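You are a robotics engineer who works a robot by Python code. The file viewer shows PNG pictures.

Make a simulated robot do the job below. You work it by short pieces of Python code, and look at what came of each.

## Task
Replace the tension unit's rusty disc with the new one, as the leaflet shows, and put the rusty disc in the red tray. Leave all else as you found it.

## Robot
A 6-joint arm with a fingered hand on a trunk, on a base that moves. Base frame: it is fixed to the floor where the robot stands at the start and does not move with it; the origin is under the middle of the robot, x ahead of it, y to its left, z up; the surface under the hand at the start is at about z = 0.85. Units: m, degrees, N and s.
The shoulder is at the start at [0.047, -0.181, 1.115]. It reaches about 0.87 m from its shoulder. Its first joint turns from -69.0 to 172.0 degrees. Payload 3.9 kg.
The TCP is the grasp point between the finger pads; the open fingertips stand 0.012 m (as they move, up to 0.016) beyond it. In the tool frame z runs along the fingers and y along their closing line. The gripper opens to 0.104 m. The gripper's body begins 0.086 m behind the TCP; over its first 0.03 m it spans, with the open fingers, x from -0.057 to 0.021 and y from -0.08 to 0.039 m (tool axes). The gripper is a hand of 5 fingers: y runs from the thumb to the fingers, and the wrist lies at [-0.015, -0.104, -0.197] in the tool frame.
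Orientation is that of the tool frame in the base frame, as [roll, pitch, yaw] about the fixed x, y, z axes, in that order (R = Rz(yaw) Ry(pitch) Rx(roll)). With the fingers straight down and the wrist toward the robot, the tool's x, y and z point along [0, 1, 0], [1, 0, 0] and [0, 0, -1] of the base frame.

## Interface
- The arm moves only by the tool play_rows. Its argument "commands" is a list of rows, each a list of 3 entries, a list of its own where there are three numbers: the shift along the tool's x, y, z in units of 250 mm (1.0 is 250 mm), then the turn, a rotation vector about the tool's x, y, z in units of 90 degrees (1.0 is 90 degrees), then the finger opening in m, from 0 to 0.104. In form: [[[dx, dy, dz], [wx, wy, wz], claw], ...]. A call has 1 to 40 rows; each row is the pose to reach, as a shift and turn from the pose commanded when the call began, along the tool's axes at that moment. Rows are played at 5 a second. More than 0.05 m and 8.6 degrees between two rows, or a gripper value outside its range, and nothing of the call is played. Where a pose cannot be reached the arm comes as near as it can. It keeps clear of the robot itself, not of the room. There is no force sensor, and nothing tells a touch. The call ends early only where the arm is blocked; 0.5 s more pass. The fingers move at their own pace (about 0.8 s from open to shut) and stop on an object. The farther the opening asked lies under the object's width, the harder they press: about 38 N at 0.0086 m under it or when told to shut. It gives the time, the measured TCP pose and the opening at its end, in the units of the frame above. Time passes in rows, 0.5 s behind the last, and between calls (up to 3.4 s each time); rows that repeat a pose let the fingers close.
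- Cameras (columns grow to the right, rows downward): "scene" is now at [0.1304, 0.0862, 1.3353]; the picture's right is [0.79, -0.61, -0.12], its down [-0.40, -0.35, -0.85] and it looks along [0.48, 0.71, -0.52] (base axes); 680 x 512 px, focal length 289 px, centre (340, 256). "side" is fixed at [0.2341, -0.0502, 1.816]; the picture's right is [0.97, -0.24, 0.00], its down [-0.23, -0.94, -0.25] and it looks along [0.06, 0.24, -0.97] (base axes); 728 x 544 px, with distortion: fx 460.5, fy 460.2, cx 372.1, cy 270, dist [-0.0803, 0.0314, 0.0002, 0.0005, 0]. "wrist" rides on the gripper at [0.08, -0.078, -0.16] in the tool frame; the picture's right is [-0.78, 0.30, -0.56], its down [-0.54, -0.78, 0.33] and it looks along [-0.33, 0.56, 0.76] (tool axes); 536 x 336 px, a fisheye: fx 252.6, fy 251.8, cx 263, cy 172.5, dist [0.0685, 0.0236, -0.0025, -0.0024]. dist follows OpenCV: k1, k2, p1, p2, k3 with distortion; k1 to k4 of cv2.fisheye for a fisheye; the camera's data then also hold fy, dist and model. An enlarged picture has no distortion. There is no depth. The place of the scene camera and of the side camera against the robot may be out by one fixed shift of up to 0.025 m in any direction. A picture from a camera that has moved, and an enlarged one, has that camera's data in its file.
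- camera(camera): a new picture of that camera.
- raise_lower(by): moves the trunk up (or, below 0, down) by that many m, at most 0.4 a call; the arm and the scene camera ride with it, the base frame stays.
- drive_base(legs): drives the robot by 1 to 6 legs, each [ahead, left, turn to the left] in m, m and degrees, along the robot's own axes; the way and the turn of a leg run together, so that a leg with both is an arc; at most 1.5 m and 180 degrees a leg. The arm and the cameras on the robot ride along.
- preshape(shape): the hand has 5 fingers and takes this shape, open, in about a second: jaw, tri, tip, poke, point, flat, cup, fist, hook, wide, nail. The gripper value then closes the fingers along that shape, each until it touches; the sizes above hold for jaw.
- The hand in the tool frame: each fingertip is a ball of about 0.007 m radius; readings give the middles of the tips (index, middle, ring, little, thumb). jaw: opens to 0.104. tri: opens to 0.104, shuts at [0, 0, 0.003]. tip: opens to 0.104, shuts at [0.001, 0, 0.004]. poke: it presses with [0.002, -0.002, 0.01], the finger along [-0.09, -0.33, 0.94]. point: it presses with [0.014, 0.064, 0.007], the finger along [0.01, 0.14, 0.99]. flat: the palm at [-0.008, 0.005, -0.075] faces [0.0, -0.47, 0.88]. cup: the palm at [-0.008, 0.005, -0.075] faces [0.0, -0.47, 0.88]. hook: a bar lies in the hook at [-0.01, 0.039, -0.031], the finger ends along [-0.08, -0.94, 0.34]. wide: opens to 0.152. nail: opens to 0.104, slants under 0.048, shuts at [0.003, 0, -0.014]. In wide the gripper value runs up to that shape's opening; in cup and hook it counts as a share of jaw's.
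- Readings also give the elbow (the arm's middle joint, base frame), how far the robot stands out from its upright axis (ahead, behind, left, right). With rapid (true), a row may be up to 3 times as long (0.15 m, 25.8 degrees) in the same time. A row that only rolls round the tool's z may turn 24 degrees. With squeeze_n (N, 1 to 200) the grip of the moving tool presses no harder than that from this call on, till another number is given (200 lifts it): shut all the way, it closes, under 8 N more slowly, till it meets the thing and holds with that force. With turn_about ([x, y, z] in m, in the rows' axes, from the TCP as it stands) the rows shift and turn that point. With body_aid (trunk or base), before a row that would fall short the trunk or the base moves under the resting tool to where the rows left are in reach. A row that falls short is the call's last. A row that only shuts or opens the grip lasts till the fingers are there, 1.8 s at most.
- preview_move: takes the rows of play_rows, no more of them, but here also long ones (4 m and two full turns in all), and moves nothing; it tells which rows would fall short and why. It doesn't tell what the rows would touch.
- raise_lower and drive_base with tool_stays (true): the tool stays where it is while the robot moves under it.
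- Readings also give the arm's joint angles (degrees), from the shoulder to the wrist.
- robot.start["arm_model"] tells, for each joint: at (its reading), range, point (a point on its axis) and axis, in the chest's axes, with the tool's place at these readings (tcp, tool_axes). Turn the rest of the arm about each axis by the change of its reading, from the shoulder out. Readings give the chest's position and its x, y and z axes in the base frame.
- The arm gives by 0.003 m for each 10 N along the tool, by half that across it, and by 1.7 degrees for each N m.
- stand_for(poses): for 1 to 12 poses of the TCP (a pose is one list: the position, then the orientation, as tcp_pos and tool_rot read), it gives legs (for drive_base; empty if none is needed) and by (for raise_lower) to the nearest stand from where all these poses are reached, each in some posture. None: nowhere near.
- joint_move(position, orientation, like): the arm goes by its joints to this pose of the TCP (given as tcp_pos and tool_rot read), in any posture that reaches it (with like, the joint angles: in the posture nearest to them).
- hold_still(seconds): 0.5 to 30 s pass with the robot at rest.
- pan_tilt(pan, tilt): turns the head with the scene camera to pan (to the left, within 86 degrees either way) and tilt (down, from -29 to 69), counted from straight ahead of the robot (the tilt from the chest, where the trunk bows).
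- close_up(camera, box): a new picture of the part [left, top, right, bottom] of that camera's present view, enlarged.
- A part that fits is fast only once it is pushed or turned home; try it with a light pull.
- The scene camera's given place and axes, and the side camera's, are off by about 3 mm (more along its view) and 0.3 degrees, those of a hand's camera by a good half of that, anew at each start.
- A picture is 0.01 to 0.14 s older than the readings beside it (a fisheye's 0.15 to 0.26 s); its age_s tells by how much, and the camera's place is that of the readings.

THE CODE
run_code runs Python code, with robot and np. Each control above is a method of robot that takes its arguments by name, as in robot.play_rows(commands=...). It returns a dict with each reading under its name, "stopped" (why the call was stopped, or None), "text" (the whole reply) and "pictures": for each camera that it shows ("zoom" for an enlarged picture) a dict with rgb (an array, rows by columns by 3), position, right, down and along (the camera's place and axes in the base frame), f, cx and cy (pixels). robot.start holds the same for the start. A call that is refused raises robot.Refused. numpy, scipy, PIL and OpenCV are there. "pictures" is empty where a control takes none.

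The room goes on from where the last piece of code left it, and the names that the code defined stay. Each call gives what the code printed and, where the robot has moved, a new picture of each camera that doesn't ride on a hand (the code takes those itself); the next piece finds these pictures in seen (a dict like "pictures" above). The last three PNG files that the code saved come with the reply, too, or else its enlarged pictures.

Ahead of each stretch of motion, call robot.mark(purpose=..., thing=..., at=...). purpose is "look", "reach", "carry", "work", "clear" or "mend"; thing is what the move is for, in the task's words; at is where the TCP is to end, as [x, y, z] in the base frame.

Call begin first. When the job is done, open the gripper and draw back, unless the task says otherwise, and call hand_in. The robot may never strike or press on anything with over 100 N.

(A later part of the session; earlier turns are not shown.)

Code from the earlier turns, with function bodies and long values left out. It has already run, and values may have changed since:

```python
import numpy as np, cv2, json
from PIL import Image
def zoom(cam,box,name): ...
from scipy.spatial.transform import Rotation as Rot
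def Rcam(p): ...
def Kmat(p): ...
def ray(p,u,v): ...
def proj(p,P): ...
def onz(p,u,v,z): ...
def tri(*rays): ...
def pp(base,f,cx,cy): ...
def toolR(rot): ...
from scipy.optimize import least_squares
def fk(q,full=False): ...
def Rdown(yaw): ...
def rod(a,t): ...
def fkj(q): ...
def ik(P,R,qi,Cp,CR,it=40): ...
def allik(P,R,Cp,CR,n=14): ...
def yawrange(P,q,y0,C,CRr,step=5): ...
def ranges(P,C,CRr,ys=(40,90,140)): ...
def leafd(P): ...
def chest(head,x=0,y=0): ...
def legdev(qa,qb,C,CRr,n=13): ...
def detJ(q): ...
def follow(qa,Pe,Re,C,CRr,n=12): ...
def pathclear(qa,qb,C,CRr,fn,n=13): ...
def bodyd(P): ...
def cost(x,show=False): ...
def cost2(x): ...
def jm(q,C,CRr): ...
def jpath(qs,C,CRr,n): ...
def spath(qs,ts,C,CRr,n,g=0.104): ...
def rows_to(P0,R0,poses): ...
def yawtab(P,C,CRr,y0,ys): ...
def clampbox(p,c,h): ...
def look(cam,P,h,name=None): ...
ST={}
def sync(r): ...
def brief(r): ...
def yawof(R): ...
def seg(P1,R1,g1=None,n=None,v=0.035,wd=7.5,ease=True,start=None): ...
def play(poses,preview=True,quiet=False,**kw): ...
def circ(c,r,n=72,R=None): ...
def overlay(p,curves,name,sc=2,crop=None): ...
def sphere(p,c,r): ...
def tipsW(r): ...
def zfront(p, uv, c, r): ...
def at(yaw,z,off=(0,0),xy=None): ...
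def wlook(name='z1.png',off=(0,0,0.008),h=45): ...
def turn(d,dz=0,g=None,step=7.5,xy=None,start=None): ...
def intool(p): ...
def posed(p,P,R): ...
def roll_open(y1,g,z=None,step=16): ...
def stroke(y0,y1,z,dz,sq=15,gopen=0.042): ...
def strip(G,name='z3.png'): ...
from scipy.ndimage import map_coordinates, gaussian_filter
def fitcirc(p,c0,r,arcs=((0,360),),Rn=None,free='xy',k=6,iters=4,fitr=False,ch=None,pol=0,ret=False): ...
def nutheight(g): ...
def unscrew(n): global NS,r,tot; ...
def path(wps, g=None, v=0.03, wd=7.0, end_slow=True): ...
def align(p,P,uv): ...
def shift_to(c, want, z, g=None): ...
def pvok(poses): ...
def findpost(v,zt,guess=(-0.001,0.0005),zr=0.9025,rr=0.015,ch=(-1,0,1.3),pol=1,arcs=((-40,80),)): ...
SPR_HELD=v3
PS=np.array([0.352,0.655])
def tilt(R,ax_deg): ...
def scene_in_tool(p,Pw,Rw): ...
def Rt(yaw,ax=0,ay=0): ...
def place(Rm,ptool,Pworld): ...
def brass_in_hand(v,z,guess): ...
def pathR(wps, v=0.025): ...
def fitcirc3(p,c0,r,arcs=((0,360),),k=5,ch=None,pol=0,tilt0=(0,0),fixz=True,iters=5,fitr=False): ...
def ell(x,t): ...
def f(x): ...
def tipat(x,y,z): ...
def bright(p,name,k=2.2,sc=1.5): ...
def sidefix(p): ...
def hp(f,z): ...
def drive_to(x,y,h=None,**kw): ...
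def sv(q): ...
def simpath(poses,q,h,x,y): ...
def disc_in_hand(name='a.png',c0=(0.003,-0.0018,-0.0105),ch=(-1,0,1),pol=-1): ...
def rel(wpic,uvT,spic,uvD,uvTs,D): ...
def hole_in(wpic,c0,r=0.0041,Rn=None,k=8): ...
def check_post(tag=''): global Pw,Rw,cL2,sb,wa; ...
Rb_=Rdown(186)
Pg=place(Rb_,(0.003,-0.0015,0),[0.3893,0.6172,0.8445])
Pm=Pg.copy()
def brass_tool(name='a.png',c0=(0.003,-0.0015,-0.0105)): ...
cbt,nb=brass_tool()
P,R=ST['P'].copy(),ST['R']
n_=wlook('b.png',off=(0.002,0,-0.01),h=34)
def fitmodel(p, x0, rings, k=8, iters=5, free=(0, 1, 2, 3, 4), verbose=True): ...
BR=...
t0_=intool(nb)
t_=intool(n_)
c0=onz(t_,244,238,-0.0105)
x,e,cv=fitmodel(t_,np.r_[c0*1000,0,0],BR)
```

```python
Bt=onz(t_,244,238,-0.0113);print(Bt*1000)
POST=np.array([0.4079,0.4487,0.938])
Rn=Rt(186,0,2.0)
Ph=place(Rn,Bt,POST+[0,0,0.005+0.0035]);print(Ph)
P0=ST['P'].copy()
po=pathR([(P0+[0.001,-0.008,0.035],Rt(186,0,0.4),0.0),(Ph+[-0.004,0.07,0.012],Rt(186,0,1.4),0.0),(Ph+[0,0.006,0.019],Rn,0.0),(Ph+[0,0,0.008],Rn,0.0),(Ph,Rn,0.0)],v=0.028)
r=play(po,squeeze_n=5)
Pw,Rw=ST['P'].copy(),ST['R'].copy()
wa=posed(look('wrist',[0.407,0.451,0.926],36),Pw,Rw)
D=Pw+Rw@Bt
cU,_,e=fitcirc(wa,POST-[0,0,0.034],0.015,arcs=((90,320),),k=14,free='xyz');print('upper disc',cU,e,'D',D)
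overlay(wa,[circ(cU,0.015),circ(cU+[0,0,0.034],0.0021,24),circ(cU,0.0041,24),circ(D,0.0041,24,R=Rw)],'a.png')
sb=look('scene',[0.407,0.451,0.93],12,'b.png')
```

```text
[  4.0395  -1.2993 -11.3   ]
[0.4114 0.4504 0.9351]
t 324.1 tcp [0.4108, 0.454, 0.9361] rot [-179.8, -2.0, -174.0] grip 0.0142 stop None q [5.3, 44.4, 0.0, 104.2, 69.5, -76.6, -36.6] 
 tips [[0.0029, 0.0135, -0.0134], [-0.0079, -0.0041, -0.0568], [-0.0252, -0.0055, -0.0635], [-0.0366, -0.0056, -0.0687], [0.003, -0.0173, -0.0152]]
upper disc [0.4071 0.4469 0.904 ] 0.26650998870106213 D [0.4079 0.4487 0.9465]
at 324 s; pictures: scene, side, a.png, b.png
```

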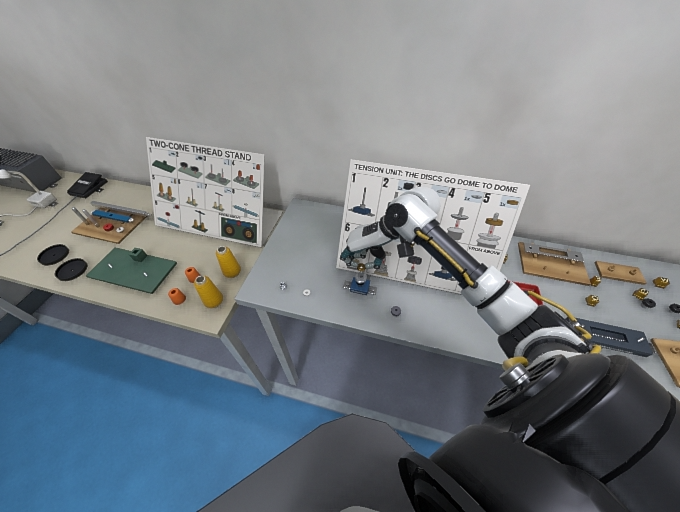

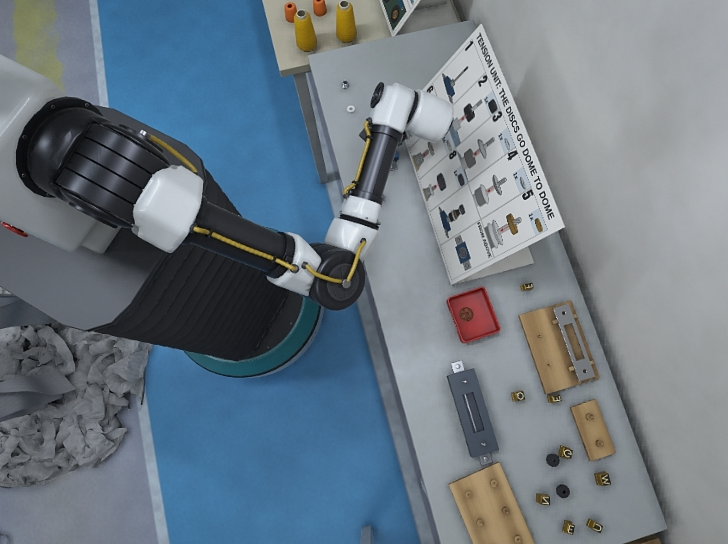

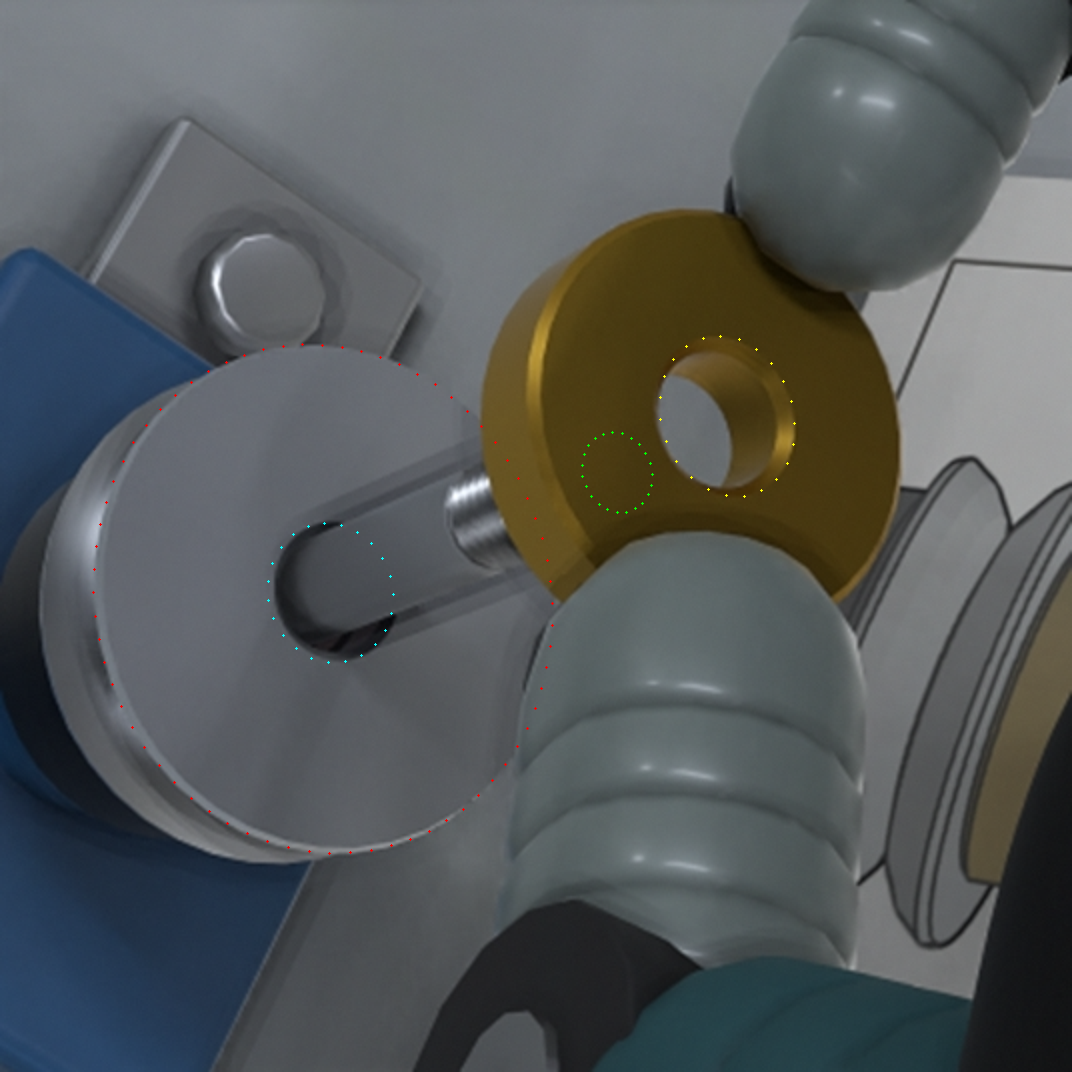

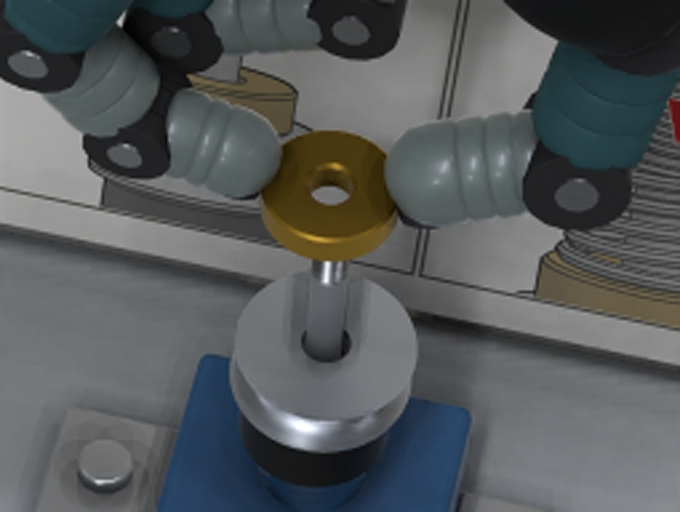

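```python
P0=ST['P'].copy()
po=seg(P0+[-0.0002,-0.0011,-0.002],Rn,0.0,n=2);po+=seg(P0+[-0.0002,-0.0011,-0.010],Rn,0.0,n=5,start=po[-1])
r=play(po,squeeze_n=5)
wa=look('wrist',[0.407,0.451,0.926],36,'a.png')
sb=look('scene',[0.407,0.451,0.93],12,'b.png')
```

```text
t 326.4 tcp [0.4103, 0.452, 0.9235] rot [-179.7, -1.9, -174.1] grip 0.0143 stop None q [4.8, 43.4, 0.0, 103.0, 68.7, -75.9, -38.0] 
 tips [[0.0029, 0.0135, -0.0134], [-0.0079, -0.0041, -0.0568], [-0.0252, -0.0055, -0.0635], [-0.0366, -0.0056, -0.0687], [0.003, -0.0173, -0.0152]]
at 326 s; pictures: scene, side, a.png, b.png
```

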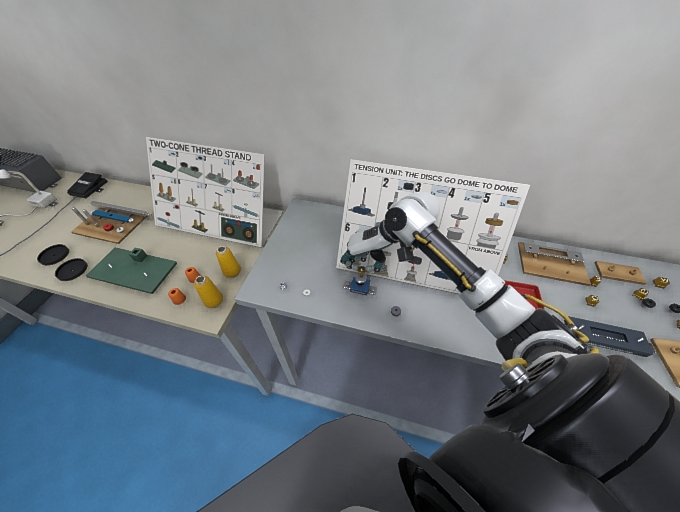

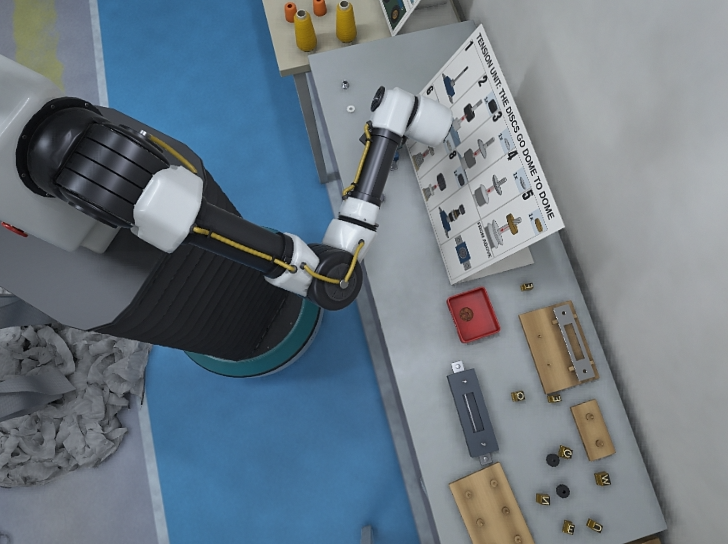

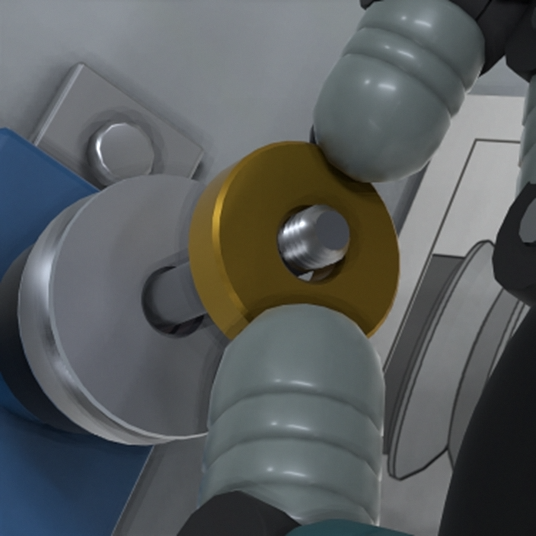

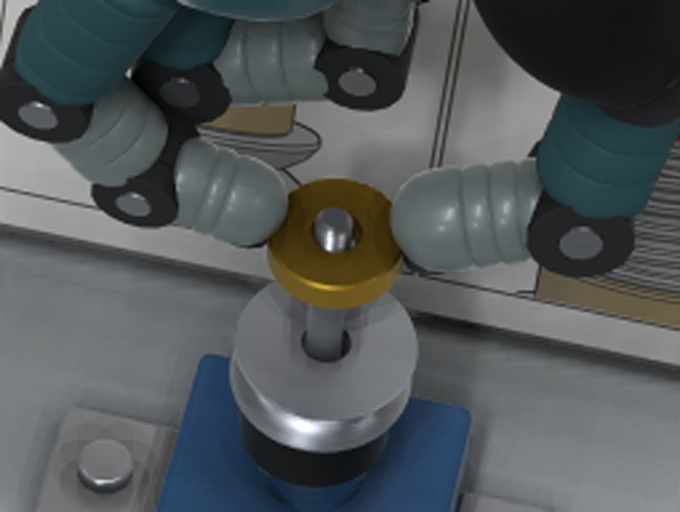

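```python
P0=ST['P'].copy()
r=play(seg(P0+[0,0.0005,-0.0232],Rn,0.0,n=8),squeeze_n=5)
wa=look('wrist',[0.407,0.451,0.916],38,'a.png')
sb=look('scene',[0.407,0.451,0.93],12,'b.png')
```

```text
t 328.4 tcp [0.4095, 0.4534, 0.9024] rot [-179.7, -1.9, -174.1] grip 0.0143 stop None q [4.8, 40.5, 0.0, 100.2, 66.7, -75.4, -40.9] 
 tips [[0.0029, 0.0135, -0.0134], [-0.0079, -0.0041, -0.0568], [-0.0252, -0.0055, -0.0635], [-0.0366, -0.0056, -0.0687], [0.0019, -0.0172, -0.0148]]
at 328 s; pictures: scene, side, a.png, b.png
```

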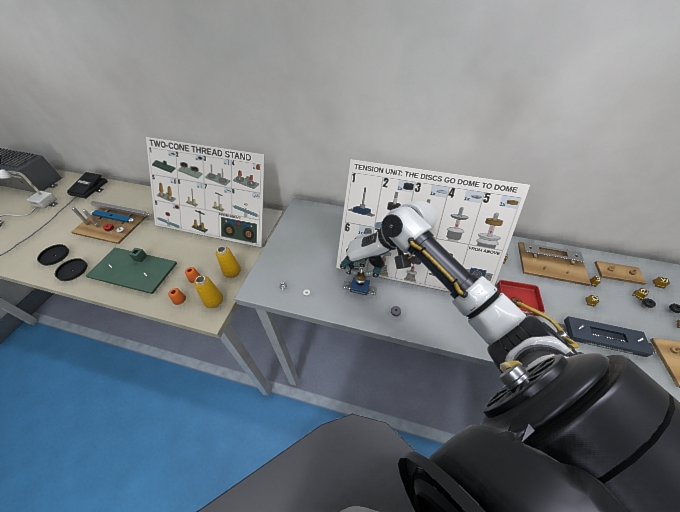

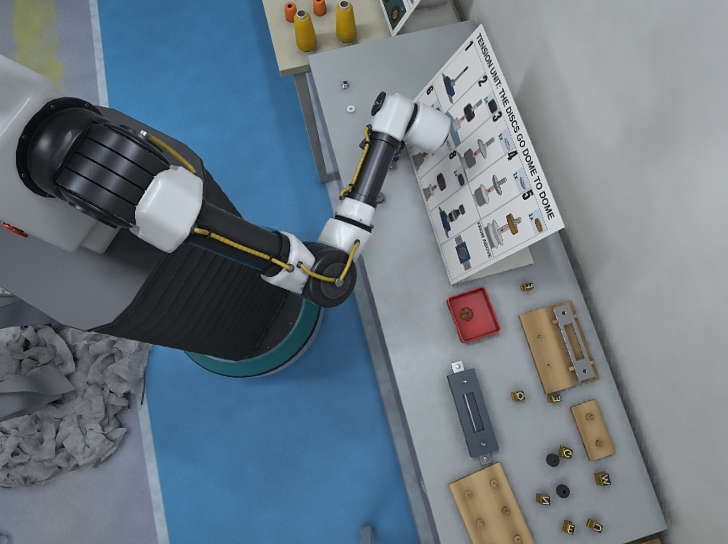

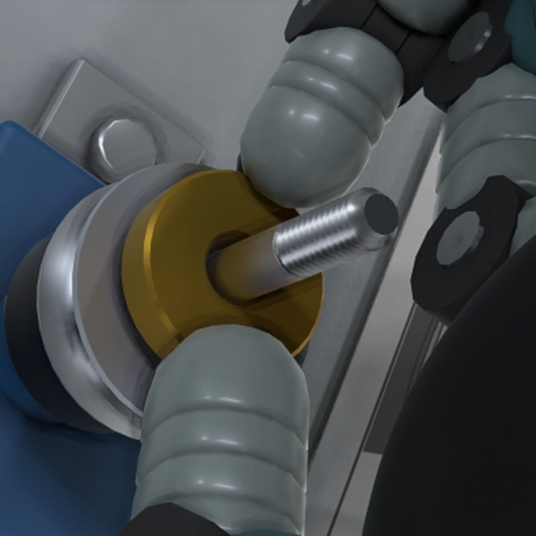

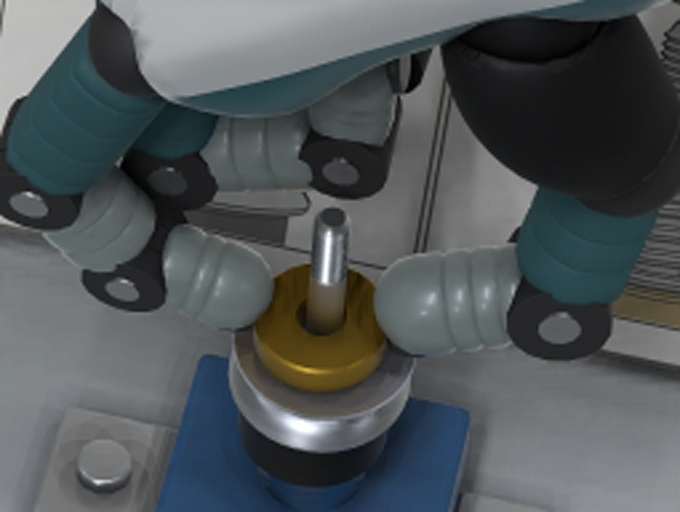

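```python
sd_=look('side',[0.352,0.656,0.858],14,'c.png')
print(PS,SPR_HELD if 'SPR_HELD' in globals() and not isinstance(SPR_HELD,dict) else 'pic')
P0=ST['P']+[0,0,-0.002]
play([(P0,Rn,0.0),(P0,Rn,0.036)],quiet=True,squeeze_n=5)
robot.mark(purpose='clear',thing='brass washer',at=[0.395,0.52,0.955])
r=play(pathR([(P0+[0,0,0.008],Rn,0.036),(P0+[0,0,0.046],Rn,0.038),(np.array([0.395,0.52,0.955]),Rt(188,0,0.5),0.045)],v=0.03),quiet=True)
robot.mark(purpose='reach',thing='spring',at=[0.351,0.655,0.863])
r=robot.preshape(shape='tri');ST['g']=0.104;ST['r']=r
Rs_=Rdown(190);Ps_=place(Rs_,(-0.0018,0.0007,0),[0.350,0.6535,0.892])
r=play(pathR([(Ps_+[0.008,-0.03,0.035],Rs_,0.055),(Ps_,Rs_,0.034)],v=0.035))
Pw,Rw=ST['P'].copy(),ST['R'].copy()
ws_=posed(look('wrist',[0.352,0.656,0.858],30,'a.png'),Pw,Rw)
sb=look('scene',[0.352,0.656,0.872],14,'b.png')
```

```text
[0.352 0.655] pic
t 336.0 tcp [0.348, 0.6549, 0.8913] rot [-179.9, -0.3, -170.0] grip 0.0335 stop None q [25.4, 2.9, 0.0, 84.0, 31.3, -85.3, -48.4] 
 tips [[0.008, 0.0233, 0.0041], [-0.0086, 0.0235, 0.0035], [-0.0246, -0.0073, -0.0548], [-0.0363, -0.0081, -0.0624], [0.001, -0.026, 0.0029]]
at 336 s; pictures: scene, side, c.png, a.png, b.png
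```

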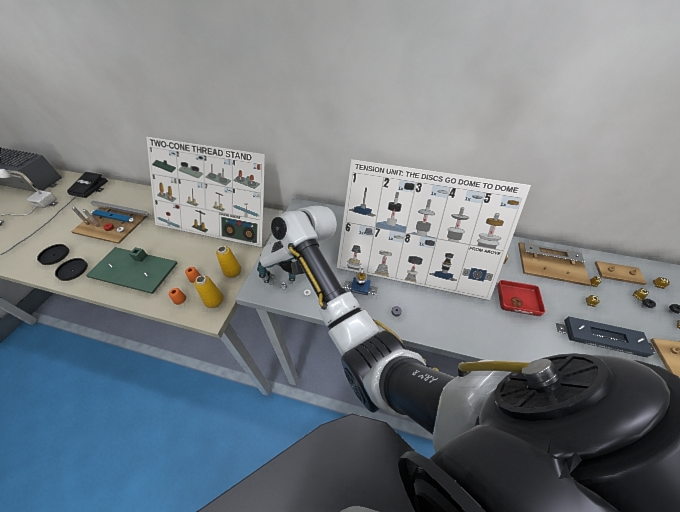

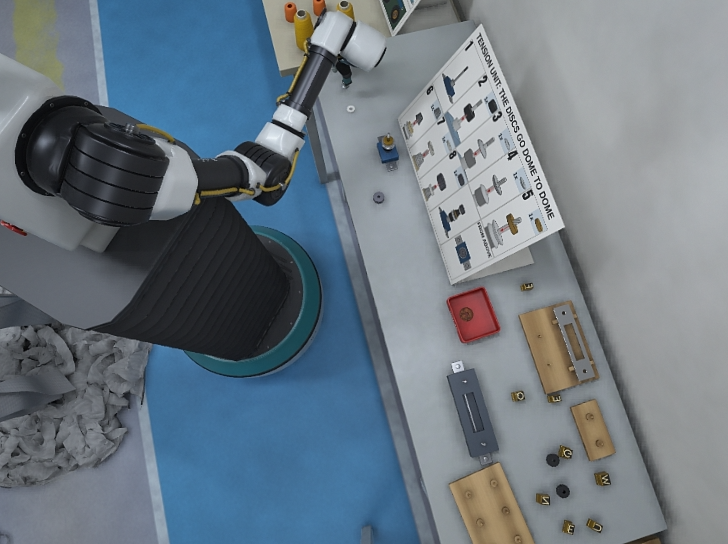

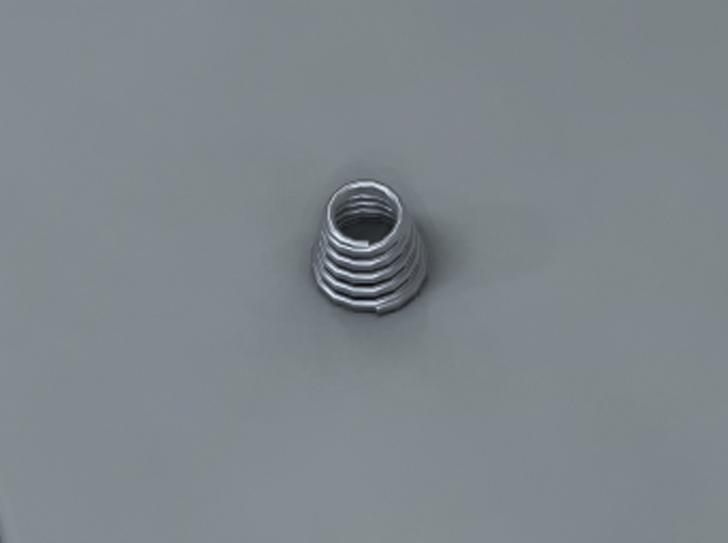

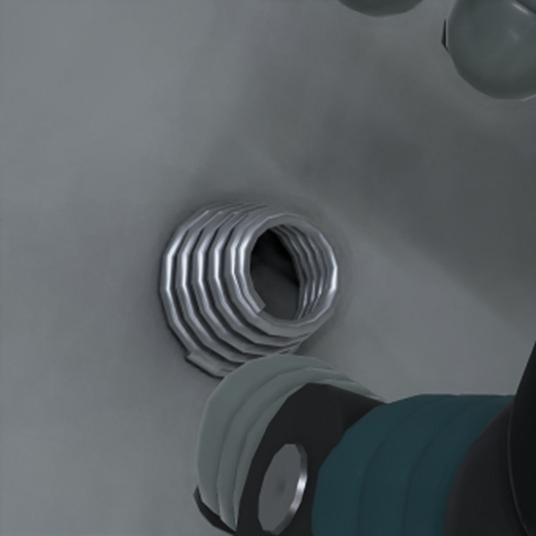

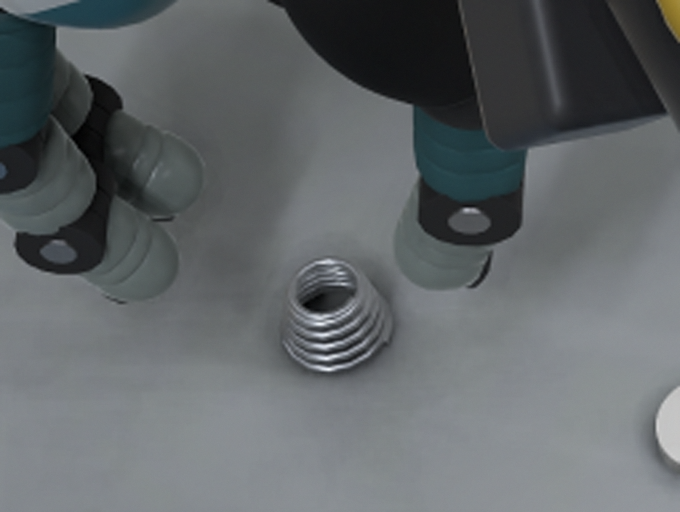

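```python
ct=onz(ws_,285,274,0.8643);print(ct)
overlay(ws_,[circ(ct,0.007),circ(ct,0.0052),circ([ct[0],ct[1],0.8513],0.0097)],'a.png')
th=intool(SPR_HELD);Image.fromarray(SPR_HELD['rgb']).save('b.png');print(th['f'])
```

```text
[0.3542 0.6519 0.8643]
1415.7
at 336 s; pictures: a.png, b.png
```

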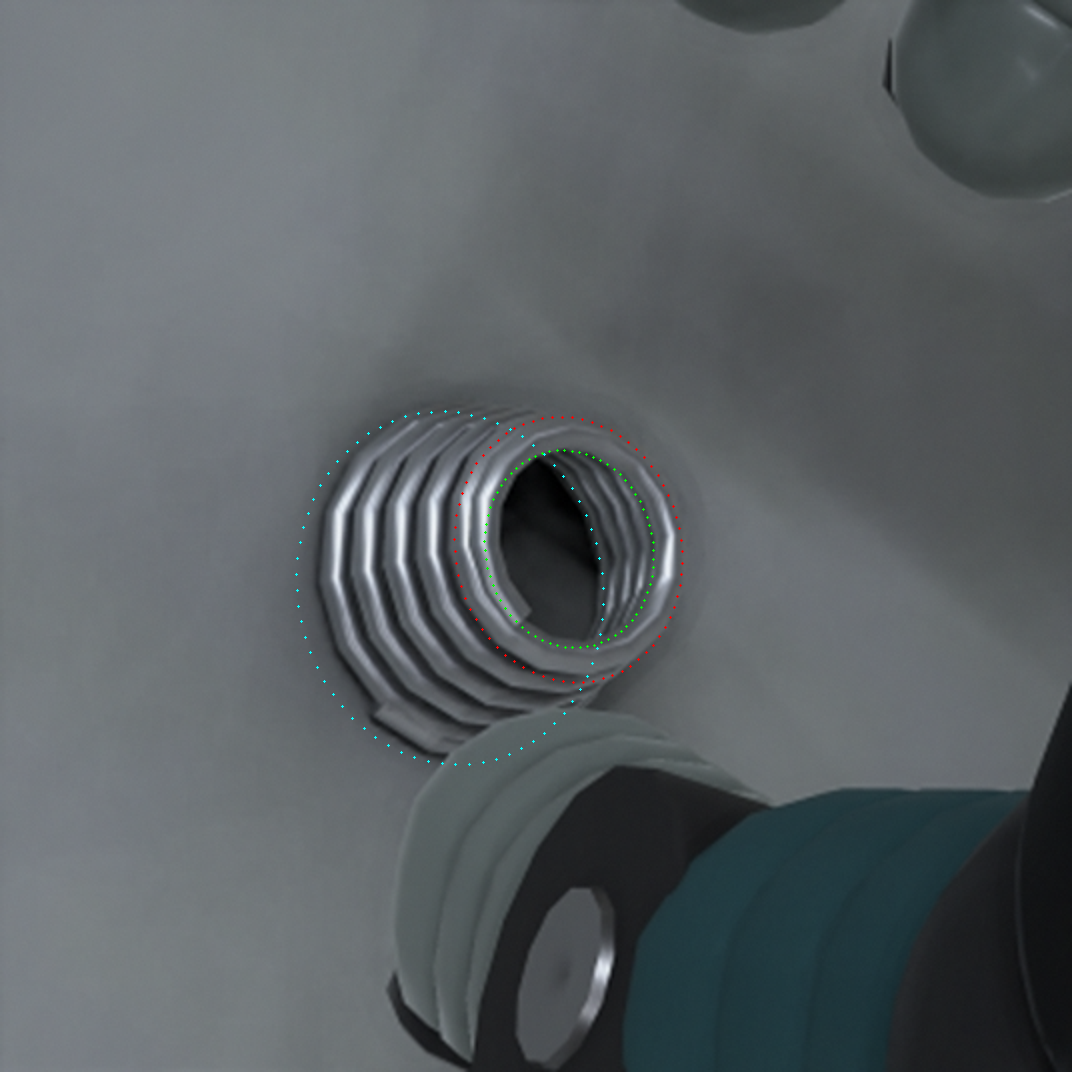

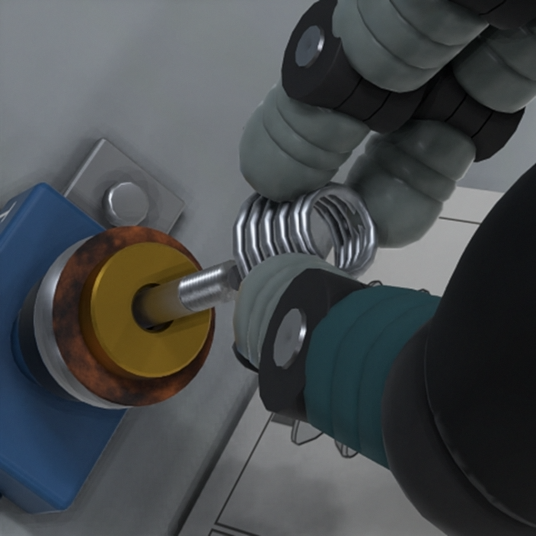

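```python
Pg=place(Rs_,(-0.0014,0.0005,0),[0.3545,0.6518,0.8635]);Pm=Pg.copy();Pm[2]=0.880
r=play(pathR([(Pm,Rs_,0.034),(Pg,Rs_,0.034)],v=0.013))
n_=wlook('a.png',off=(0,0,0.003),h=36);t_=intool(n_)
overlay(t_,[circ([-0.0014,0.0005,-0.001],0.007),circ([-0.0014,0.0005,0.012],0.0095)],'a.png')
sb=look('scene',[0.352,0.656,0.862],14,'b.png')
```

```text
t 337.4 tcp [0.3535, 0.6545, 0.8626] rot [-179.9, -0.3, -170.0] grip 0.0335 stop None q [25.4, 3.5, 0.0, 78.6, 32.2, -80.8, -51.3] 
 tips [[0.008, 0.0233, 0.0041], [-0.0086, 0.0235, 0.0035], [-0.0246, -0.0073, -0.0548], [-0.0363, -0.0081, -0.0624], [0.001, -0.026, 0.0029]]
at 337 s; pictures: scene, side, a.png, b.png
```

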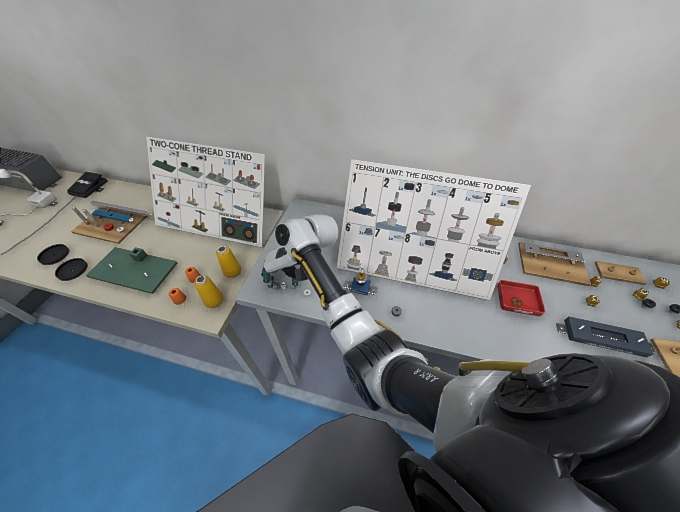

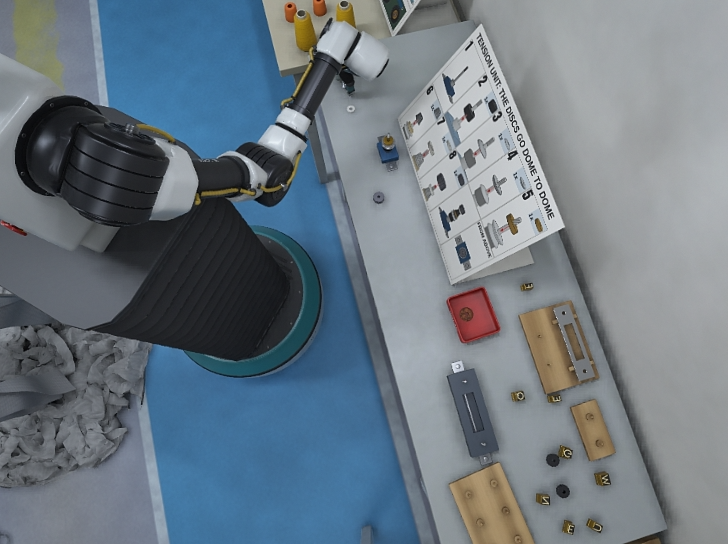

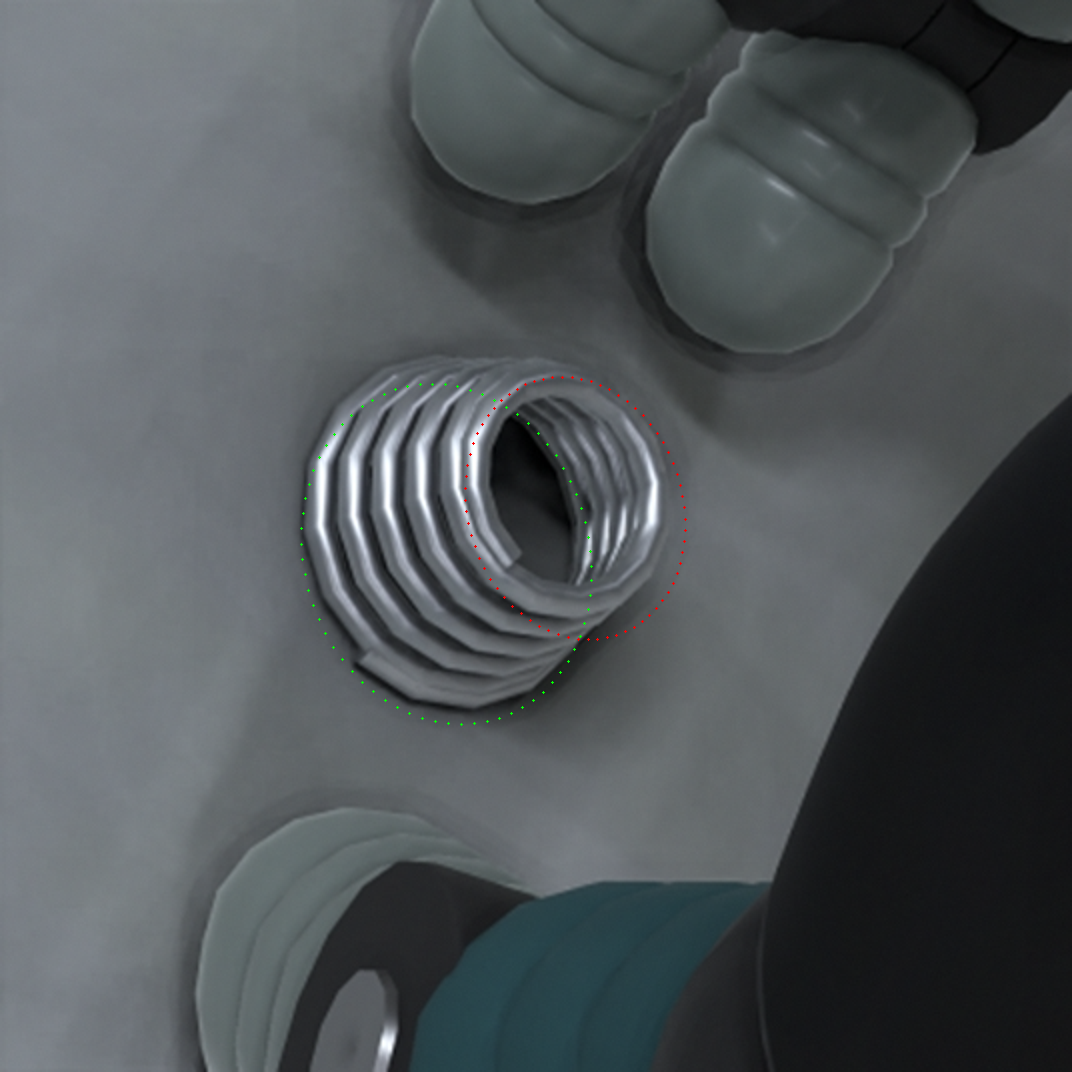

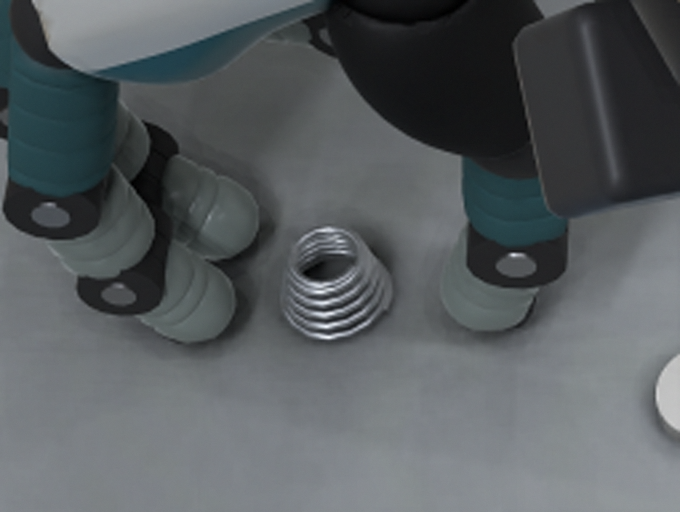

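```python
P,R=ST['P'].copy(),ST['R']
r=play([(P,R,0.0)]*5,squeeze_n=6,quiet=True)
robot.mark(purpose='carry',thing='spring',at=[0.407,0.448,0.922])
r=play(seg(P+[0,0,0.016],R,0.0,n=4),squeeze_n=6)
n_=wlook(None,off=(0,0,0.003),h=36);t_=intool(n_)
overlay(t_,[circ([-0.0014,0.0005,-0.001],0.007),circ([-0.0014,0.0005,0.012],0.0095)],'a.png')
sb=look('scene',[0.352,0.656,0.875],14,'b.png')
```

```text
t 340.8 tcp [0.3519, 0.6545, 0.8781] rot [-179.9, -0.3, -170.0] grip 0.0042 stop None q [25.6, 3.6, 0.0, 81.2, 32.1, -83.2, -49.8] 
 tips [[0.0088, 0.0068, 0.0032], [-0.0089, 0.0114, 0.0034], [-0.0248, -0.0046, -0.0664], [-0.0373, -0.0047, -0.07], [0.0006, -0.0122, 0.0026]]
at 341 s; pictures: scene, side, a.png, b.png
```

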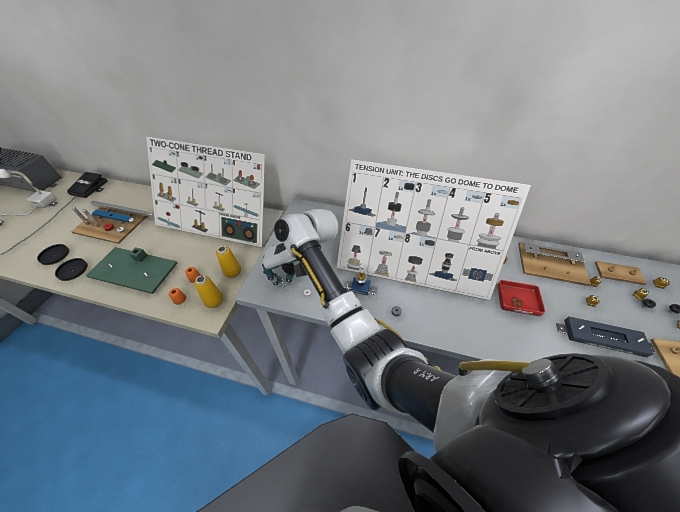

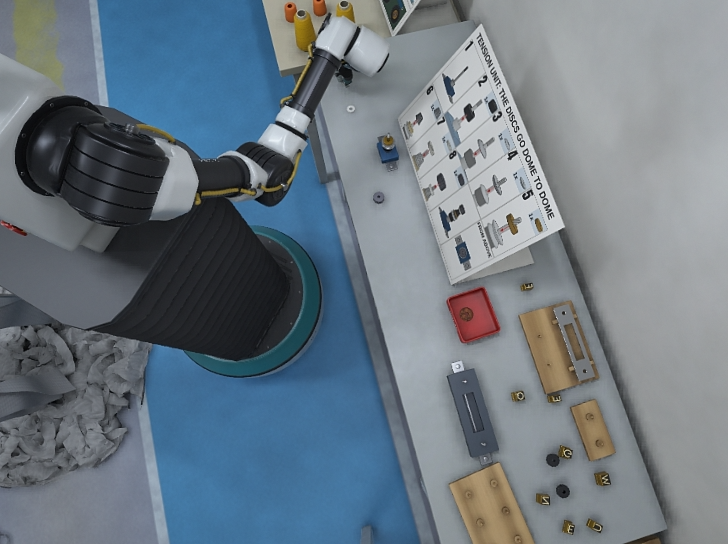

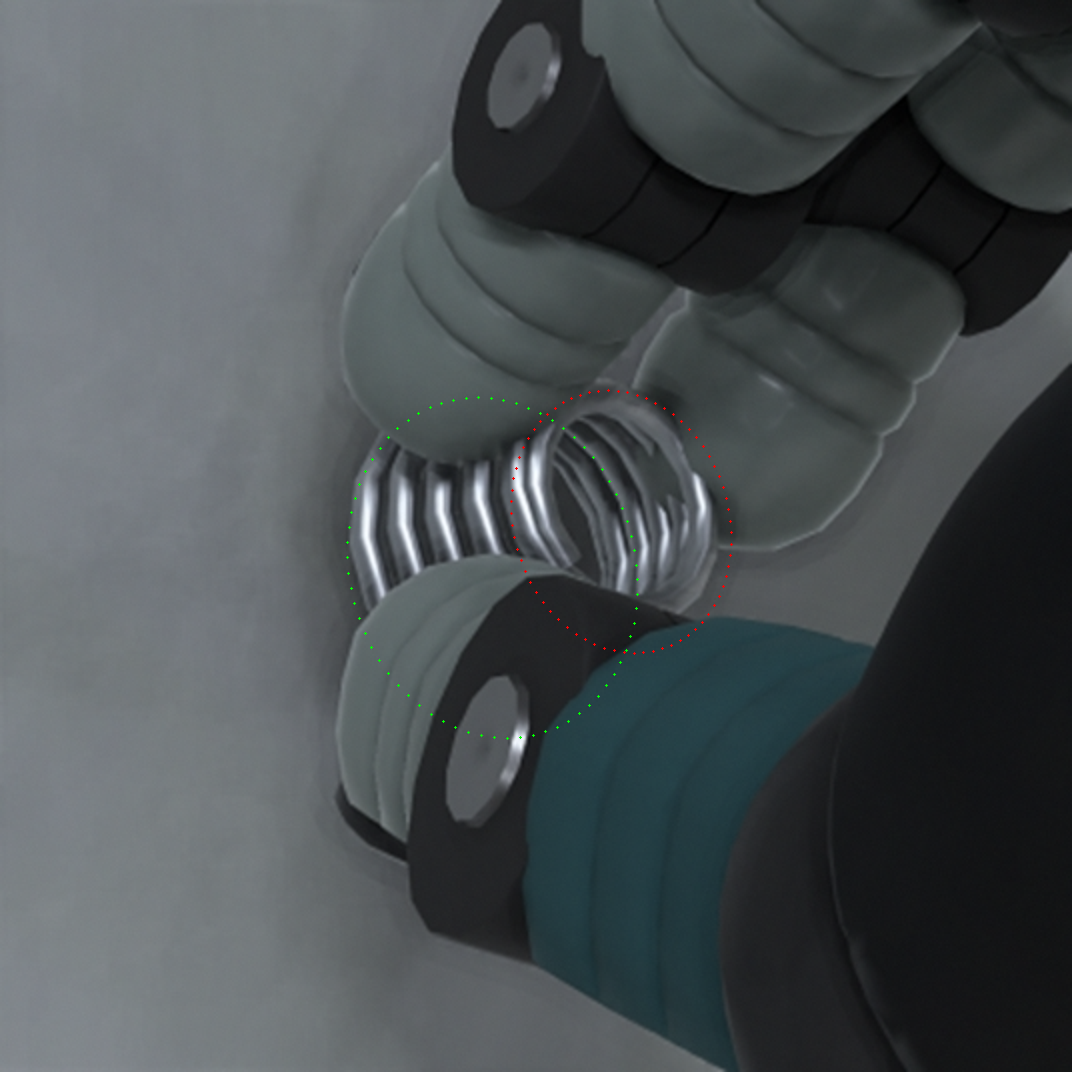

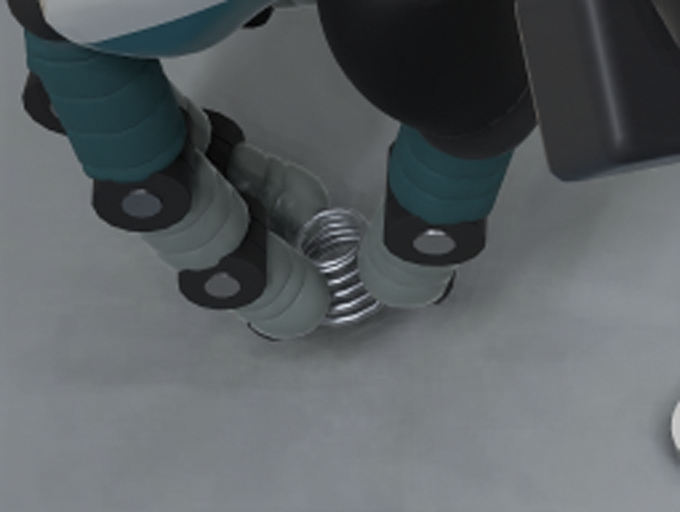

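```python
St=onz(t_,617/2,503/2,-0.0005);print(St*1000)
POST=np.array([0.4079,0.4482,0.938])
Rn=Rs_
Ph=place(Rn,St,POST+[0,0,0.0133+0.0045]);print(Ph)
P0=ST['P'].copy()
po=pathR([(P0+[0.004,-0.015,0.035],Rn,0.0),(Ph+[-0.018,0.075,0.010],Rn,0.0),(Ph+[-0.001,0.006,0.017],Rn,0.0),(Ph+[0,0,0.008],Rn,0.0),(Ph,Rn,0.0)],v=0.03)
r=play(po,squeeze_n=6)
Pw,Rw=ST['P'].copy(),ST['R'].copy()
wa=posed(look('wrist',[0.407,0.451,0.932],38),Pw,Rw)
D=Pw+Rw@St
overlay(wa,[circ(POST-[0,0,0.0282],0.011),circ(POST,0.0021,24),circ(POST-[0,0,0.0282],0.0041,24),circ(D,0.0066,24),circ(D-[0,0,0.0125],0.0095,24)],'a.png')
sb=look('scene',[0.407,0.451,0.93],12,'b.png')
```

```text
[-0.9798  1.4149 -0.5   ]
[0.4072 0.4466 0.9553]
t 344.3 tcp [0.406, 0.4495, 0.9562] rot [180.0, -0.2, -169.9] grip 0.0045 stop None q [4.3, 48.3, 0.0, 107.6, 73.2, -76.3, -37.9] 
 tips [[0.0088, 0.0068, 0.0032], [-0.0089, 0.0114, 0.0034], [-0.0248, -0.0046, -0.0664], [-0.0373, -0.0047, -0.07], [0.0, -0.0119, 0.0035]]
at 344 s; pictures: scene, side, a.png, b.png
```

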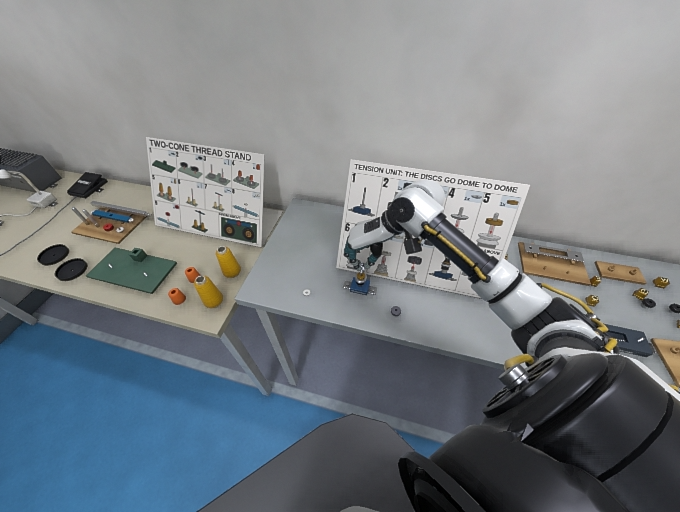

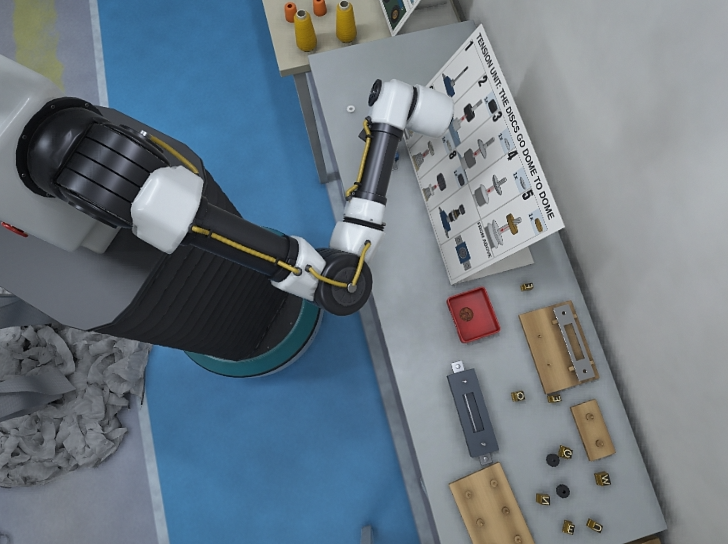

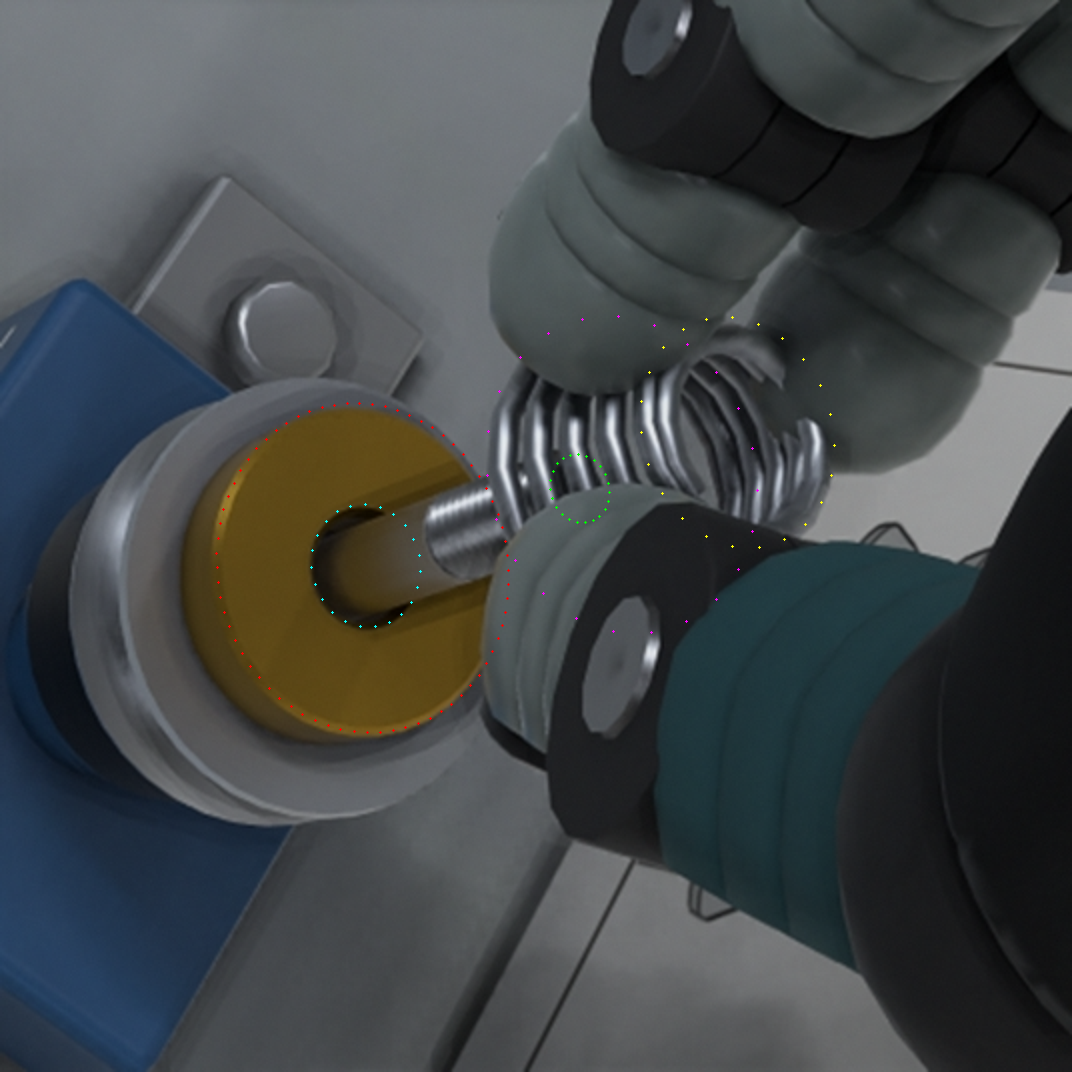

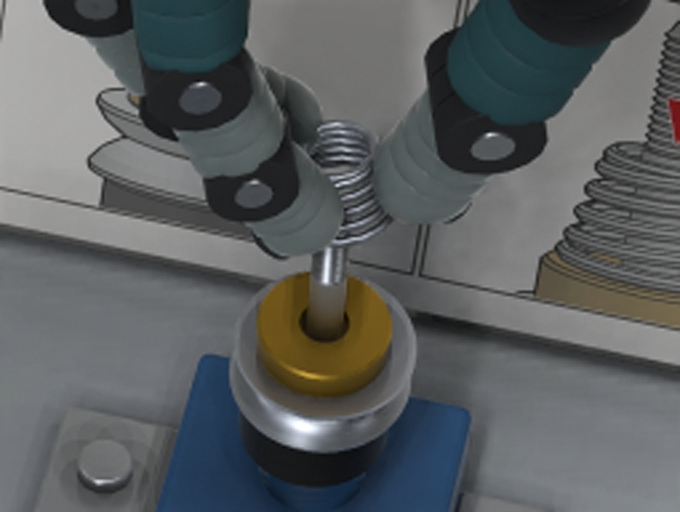

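```python
P0=ST['P'].copy()
r=play(seg(P0+[0.0002,0.0002,-0.022],Rn,0.0,n=9),squeeze_n=6)
wa=look('wrist',[0.407,0.451,0.926],36,'a.png')
sb=look('scene',[0.407,0.451,0.93],12,'b.png')
```

```text
t 346.8 tcp [0.4066, 0.4501, 0.9338] rot [180.0, -0.2, -170.0] grip 0.0045 stop None q [4.0, 45.2, 0.0, 105.0, 70.9, -76.1, -40.8] 
 tips [[0.0088, 0.0068, 0.0032], [-0.0089, 0.0114, 0.0034], [-0.0248, -0.0046, -0.0664], [-0.0373, -0.0047, -0.07], [0.0007, -0.011, 0.0033]]
at 347 s; pictures: scene, side, a.png, b.png
```

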